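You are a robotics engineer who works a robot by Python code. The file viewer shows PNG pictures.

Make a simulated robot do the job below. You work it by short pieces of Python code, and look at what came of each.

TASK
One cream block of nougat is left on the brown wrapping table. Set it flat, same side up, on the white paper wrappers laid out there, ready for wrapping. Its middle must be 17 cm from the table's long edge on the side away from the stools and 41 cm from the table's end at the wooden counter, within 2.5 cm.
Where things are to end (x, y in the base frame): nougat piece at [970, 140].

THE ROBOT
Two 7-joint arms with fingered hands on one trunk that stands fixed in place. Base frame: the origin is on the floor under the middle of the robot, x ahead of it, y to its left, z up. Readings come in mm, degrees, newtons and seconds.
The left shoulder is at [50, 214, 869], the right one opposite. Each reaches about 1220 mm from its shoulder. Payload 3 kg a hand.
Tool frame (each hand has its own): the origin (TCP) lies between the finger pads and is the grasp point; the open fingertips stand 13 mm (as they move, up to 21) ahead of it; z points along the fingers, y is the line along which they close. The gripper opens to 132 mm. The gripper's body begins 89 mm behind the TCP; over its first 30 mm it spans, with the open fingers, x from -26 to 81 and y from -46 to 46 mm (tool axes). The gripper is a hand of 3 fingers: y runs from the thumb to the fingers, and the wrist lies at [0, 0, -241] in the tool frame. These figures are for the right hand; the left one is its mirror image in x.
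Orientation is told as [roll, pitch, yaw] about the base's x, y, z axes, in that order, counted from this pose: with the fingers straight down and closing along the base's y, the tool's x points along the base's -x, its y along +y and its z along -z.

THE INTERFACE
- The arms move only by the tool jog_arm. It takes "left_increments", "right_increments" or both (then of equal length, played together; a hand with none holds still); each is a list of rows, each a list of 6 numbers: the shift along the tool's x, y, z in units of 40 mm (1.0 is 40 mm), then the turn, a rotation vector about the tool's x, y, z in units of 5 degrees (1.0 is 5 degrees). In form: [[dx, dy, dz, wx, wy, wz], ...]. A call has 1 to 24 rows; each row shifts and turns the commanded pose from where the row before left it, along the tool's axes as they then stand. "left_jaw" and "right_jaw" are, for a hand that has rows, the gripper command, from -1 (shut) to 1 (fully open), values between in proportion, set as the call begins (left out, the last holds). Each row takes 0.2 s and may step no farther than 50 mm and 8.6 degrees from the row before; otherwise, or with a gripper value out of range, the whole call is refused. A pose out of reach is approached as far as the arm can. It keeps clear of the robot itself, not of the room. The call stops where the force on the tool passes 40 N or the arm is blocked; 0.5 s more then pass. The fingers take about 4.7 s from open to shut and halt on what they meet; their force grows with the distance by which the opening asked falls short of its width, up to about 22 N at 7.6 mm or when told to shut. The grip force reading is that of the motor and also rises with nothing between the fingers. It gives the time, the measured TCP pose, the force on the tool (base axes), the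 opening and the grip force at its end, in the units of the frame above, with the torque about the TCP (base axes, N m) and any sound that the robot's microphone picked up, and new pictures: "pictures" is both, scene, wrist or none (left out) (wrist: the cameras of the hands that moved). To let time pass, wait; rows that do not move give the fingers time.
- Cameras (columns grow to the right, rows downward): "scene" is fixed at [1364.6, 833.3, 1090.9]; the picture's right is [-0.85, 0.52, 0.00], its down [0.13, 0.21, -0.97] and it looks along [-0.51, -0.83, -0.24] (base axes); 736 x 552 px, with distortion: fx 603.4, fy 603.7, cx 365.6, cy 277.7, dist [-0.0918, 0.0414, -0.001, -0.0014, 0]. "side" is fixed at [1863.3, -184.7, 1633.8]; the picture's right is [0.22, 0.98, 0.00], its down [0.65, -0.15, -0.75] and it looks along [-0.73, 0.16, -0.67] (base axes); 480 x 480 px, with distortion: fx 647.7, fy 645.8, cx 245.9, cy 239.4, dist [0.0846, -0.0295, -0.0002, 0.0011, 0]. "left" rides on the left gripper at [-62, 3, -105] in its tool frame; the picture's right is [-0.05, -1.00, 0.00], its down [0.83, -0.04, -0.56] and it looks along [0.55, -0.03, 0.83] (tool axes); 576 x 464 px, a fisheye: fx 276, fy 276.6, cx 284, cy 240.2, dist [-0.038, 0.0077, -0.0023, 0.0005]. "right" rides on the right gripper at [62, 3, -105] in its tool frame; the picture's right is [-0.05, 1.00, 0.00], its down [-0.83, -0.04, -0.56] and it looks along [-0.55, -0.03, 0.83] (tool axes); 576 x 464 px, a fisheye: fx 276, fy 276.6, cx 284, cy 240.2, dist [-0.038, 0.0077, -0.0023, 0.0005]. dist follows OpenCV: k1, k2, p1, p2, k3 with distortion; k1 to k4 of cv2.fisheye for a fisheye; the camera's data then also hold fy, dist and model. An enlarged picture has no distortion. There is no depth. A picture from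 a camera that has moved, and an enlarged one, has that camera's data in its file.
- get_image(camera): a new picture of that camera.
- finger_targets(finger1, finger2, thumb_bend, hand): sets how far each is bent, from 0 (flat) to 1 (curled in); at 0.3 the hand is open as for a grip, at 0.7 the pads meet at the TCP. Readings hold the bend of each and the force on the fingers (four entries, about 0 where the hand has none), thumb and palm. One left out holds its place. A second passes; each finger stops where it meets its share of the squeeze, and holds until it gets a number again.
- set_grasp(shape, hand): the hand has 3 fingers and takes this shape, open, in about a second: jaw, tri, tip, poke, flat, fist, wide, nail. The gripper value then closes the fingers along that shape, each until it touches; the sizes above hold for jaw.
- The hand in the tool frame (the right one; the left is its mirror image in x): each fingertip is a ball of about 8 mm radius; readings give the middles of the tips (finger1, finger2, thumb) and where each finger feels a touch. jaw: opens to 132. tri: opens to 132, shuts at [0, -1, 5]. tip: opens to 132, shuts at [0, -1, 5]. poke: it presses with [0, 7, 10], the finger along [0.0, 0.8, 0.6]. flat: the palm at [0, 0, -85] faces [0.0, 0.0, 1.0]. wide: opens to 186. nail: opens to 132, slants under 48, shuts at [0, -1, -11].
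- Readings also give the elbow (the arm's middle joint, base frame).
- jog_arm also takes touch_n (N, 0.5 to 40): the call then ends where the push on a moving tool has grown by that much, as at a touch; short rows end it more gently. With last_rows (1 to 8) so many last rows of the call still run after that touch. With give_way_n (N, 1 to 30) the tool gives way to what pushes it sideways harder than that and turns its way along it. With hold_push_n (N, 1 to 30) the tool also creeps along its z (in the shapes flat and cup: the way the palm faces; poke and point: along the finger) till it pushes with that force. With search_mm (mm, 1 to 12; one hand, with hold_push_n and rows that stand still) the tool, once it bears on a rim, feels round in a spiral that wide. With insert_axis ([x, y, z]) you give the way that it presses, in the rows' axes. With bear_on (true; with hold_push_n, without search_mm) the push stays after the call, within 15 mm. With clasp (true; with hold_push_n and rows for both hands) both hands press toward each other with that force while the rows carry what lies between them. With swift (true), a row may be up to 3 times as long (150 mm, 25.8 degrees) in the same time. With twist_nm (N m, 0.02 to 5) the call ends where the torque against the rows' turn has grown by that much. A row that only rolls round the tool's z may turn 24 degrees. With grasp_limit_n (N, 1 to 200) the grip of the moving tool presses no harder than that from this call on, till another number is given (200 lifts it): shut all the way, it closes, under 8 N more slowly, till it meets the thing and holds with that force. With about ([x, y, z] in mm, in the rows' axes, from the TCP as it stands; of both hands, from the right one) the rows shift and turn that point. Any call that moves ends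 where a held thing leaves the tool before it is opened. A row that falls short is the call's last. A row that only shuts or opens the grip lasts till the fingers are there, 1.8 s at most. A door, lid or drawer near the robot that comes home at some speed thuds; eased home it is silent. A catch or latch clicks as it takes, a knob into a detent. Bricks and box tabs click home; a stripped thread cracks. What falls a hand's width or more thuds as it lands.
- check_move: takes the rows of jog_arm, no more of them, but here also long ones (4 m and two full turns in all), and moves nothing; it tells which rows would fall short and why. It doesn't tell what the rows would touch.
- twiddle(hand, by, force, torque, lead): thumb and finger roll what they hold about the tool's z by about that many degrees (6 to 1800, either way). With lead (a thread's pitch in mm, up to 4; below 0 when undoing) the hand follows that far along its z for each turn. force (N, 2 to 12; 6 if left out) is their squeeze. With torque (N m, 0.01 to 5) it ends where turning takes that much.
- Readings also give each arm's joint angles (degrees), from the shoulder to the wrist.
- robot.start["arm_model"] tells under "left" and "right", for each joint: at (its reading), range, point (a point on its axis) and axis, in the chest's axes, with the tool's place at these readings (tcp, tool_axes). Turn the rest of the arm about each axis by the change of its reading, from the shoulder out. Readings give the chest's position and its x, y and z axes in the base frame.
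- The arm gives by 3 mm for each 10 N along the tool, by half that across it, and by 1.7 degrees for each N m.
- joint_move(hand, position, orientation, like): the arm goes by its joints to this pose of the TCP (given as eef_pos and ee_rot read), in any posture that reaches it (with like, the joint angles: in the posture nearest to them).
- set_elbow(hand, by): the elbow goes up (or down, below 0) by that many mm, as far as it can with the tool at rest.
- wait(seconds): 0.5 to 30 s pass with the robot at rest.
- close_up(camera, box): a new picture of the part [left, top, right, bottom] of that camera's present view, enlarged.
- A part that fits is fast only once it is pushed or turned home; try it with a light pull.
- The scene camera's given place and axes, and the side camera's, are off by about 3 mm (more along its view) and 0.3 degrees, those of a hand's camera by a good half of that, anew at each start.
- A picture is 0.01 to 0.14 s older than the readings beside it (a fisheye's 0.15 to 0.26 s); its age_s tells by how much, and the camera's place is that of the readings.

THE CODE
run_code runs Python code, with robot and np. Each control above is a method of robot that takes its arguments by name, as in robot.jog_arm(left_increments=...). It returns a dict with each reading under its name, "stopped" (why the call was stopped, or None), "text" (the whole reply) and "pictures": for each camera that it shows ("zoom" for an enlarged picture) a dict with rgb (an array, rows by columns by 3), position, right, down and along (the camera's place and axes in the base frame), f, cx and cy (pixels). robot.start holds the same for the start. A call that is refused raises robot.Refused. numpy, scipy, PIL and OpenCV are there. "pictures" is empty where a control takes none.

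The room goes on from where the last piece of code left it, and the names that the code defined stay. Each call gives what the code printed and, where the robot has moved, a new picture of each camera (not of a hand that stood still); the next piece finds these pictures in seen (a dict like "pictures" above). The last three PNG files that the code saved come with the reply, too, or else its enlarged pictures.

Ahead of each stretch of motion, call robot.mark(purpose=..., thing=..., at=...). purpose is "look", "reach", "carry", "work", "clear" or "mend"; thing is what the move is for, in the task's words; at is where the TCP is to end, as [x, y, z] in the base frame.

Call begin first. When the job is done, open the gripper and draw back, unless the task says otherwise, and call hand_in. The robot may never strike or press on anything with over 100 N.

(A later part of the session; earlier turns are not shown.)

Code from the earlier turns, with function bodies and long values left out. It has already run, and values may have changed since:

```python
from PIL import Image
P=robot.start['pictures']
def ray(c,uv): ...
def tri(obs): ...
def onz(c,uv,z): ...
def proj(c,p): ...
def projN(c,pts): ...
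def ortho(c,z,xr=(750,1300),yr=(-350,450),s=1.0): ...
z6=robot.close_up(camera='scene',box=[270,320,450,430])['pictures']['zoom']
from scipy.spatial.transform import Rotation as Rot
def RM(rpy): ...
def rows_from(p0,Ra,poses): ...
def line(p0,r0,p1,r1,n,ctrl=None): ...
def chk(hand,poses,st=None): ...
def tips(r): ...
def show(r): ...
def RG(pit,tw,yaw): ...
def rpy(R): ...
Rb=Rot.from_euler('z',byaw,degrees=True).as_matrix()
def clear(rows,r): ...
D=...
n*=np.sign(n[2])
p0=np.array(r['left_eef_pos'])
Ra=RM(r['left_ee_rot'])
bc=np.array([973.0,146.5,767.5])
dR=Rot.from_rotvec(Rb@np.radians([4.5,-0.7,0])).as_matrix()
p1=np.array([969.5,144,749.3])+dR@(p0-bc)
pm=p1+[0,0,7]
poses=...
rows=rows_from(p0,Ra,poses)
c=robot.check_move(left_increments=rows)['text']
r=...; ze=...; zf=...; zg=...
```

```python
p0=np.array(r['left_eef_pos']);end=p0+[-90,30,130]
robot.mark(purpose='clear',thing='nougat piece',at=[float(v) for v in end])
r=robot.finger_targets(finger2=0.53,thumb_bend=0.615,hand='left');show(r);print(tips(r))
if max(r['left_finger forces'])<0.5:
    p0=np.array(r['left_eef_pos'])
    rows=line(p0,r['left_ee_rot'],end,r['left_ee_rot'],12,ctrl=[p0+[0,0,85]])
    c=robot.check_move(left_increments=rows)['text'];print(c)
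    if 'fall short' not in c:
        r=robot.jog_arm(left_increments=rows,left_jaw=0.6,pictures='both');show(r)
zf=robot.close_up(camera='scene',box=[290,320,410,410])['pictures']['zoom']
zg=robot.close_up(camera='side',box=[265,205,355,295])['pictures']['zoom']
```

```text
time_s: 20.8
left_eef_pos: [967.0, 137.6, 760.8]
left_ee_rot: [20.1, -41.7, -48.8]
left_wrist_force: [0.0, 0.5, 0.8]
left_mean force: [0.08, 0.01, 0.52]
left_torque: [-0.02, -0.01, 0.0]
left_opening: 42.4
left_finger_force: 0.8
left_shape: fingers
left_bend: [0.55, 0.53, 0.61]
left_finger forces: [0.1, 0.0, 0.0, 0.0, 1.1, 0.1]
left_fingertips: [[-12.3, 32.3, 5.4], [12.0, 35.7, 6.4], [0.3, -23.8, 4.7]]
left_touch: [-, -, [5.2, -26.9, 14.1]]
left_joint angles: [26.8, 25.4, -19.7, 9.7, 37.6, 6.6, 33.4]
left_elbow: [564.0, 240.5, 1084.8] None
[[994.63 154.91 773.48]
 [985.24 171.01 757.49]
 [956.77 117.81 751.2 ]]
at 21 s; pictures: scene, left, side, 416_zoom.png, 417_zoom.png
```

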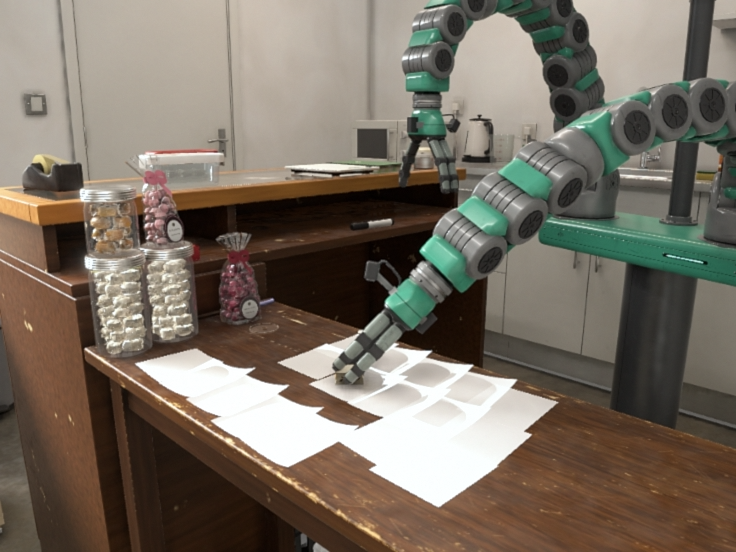

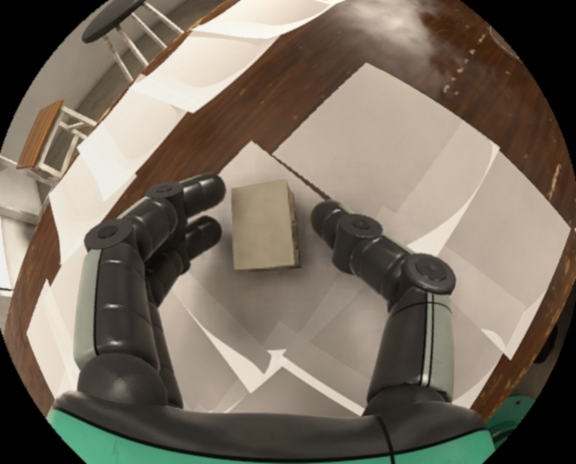

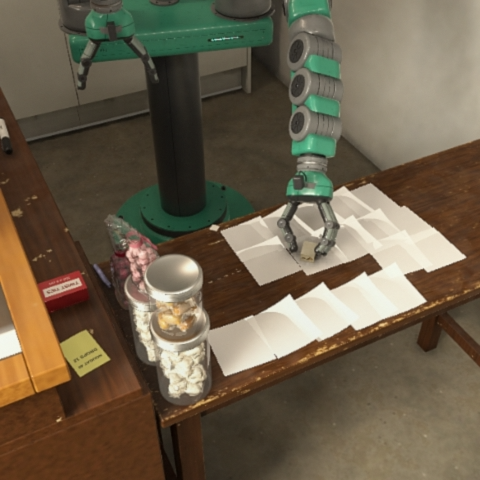

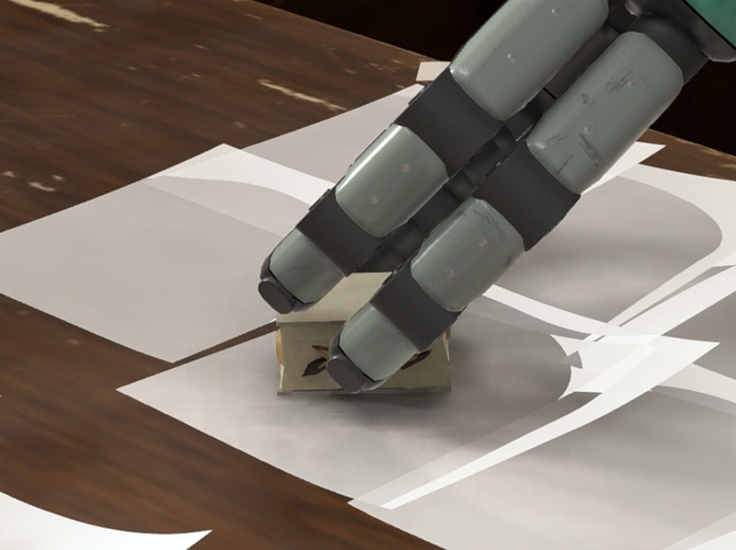

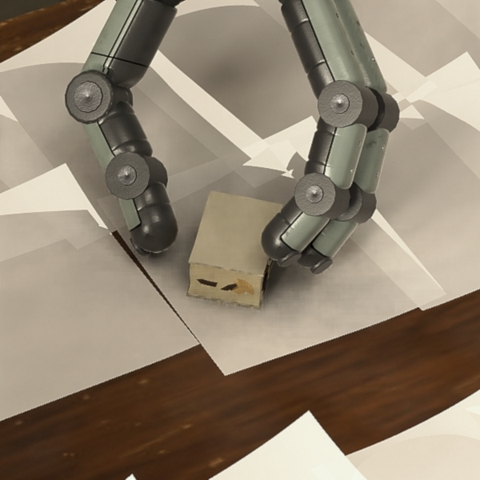

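```python
p0=np.array(r['left_eef_pos']);up=p0+[-3,0,45];Ra=RM(r['left_ee_rot'])
c=chk('left',[(up,Ra),(end,Ra)],r)['text'];print(c)
if 'fall short' not in c:
    robot.mark(purpose='clear',thing='nougat piece',at=[float(v) for v in end])
    r=robot.jog_arm(left_increments=line(p0,r['left_ee_rot'],up,r['left_ee_rot'],5))
    if not r['stopped']:
        r=robot.jog_arm(left_increments=line(r['left_eef_pos'],r['left_ee_rot'],end,r['left_ee_rot'],9,ctrl=[up+[-10,0,45]]),left_jaw=0.6,pictures='both')
    show(r)
zf=robot.close_up(camera='scene',box=[290,320,410,410])['pictures']['zoom']
zg=robot.close_up(camera='side',box=[265,205,355,295])['pictures']['zoom']
S2=robot.get_image(camera='side')['pictures']['side']
Image.fromarray(np.vstack([ortho(P['side'],742),ortho(S2,742)])).save('o.png')
Image.fromarray(zf['rgb']).save('a.png');Image.fromarray(zg['rgb']).save('b.png')
```

```text
every row is in reach
left fingertips at the last pose, as now bent (base frame): [[903.0, 183.0, 903.0], [894.0, 200.0, 888.0], [865.0, 146.0, 881.0]]
time_s: 24.8
left_eef_pos: [877.2, 164.5, 890.4]
left_ee_rot: [20.4, -41.5, -48.9]
left_wrist_force: [0.2, 0.3, 0.1]
left_torque: [0.02, -0.03, 0.01]
left_opening: 104.5
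left_finger_force: 0.0
left_shape: jaw
left_bend: [0.38, 0.38, 0.39]
left_finger forces: [0.0, 0.1, 0.1, 0.0, 0.1, 0.0]
left_fingertips: [[-11.7, 61.5, 5.5], [12.3, 60.5, 4.4], [-0.1, -61.1, 5.0]]
left_joint angles: [48.4, 13.7, -36.2, 12.9, 89.6, 10.8, 13.5]
left_elbow: [460.0, 213.4, 1195.3]
left joints allow a turn about the tool's z of: [180.0, -180.0] None
at 25 s; pictures: scene, left, side, o.png, a.png, b.png
```

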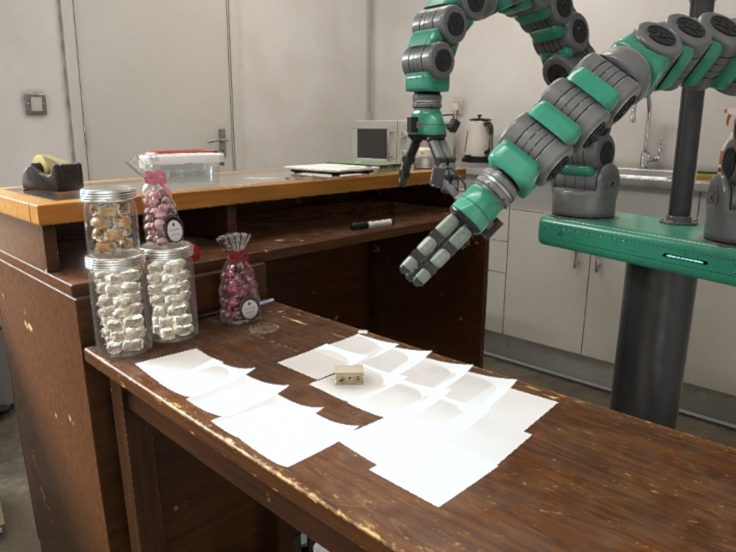

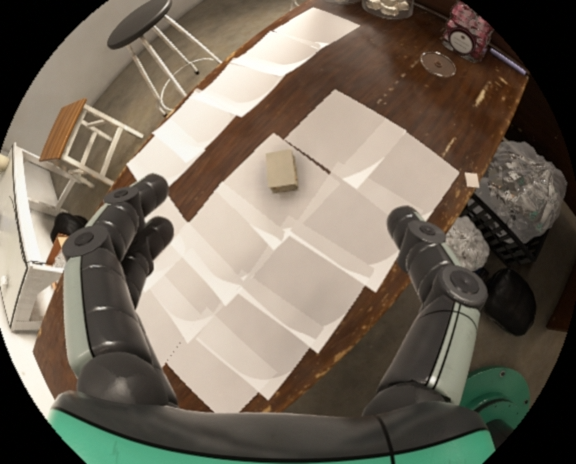

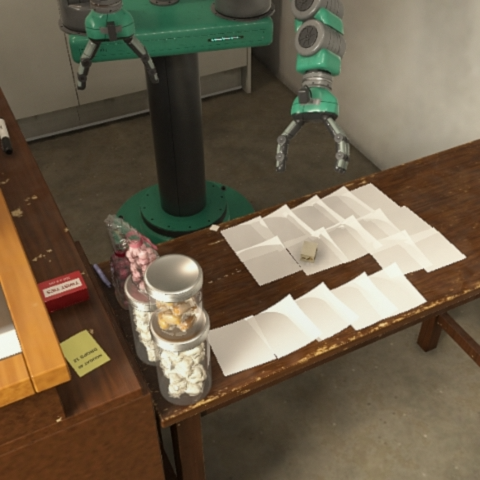

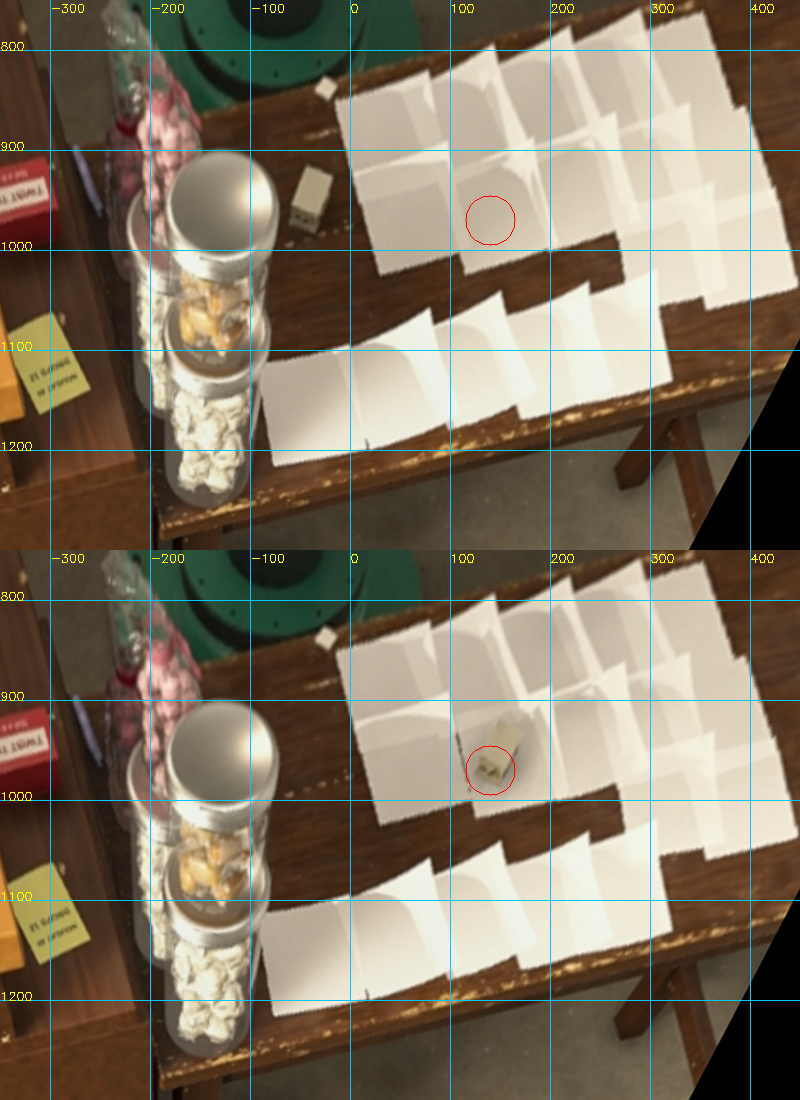

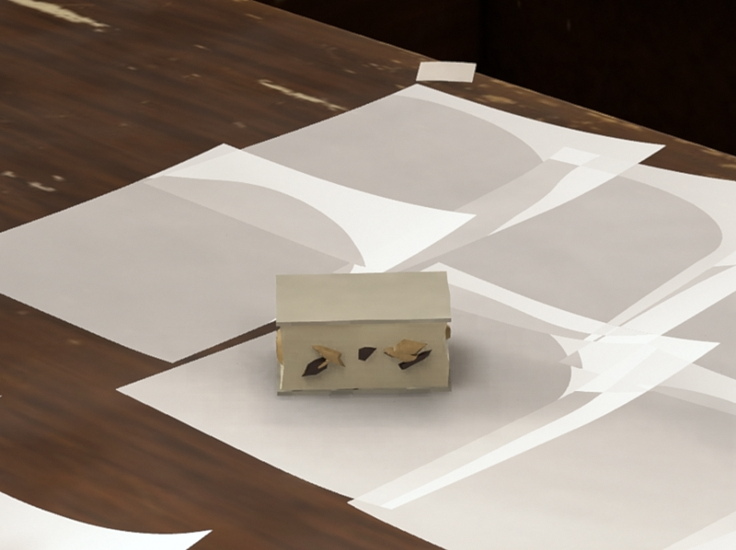

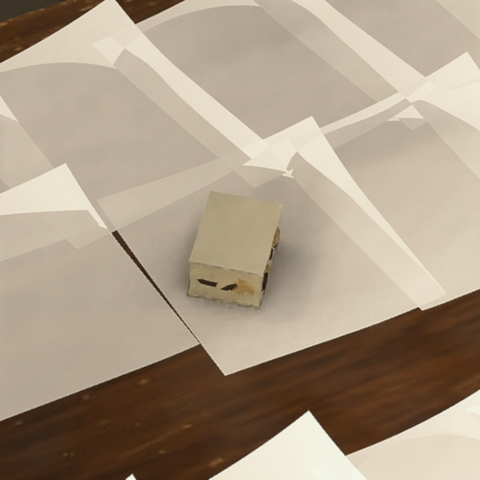

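```python
F=np.array([tri([(zf,a),(zg,b)])[0] for a,b in [((446,271),(211,191)),((451,319),(282,204)),((277,323),(263,274)),((276,275),(189,261))]])
m=F.mean(0);print(F,m)
print('long edge',(m[:2]-[852,-90])@[.9685,.249],'end',(m[:2]-[1281,-188])@[-.249,.9685],(m[:2]-[907,-293])@[-.249,.9685])
print('wrapper shift',onz(zf,(116,389),742)-onz(z6,(128,304),742))
```

```text
[[944.1  141.67 761.22]
 [957.11 165.73 760.91]
 [992.5  147.42 761.09]
 [979.51 122.8  761.17]] [968.31 144.4  761.1 ]
long edge 171.01050315058546 end 399.7940374232628 408.3605374232628
wrapper shift [-6.87  9.78  0.  ]
at 25 s; pictures: none, as the robot has not moved
```

Request:
hand_in()

```text
Handed in.
```

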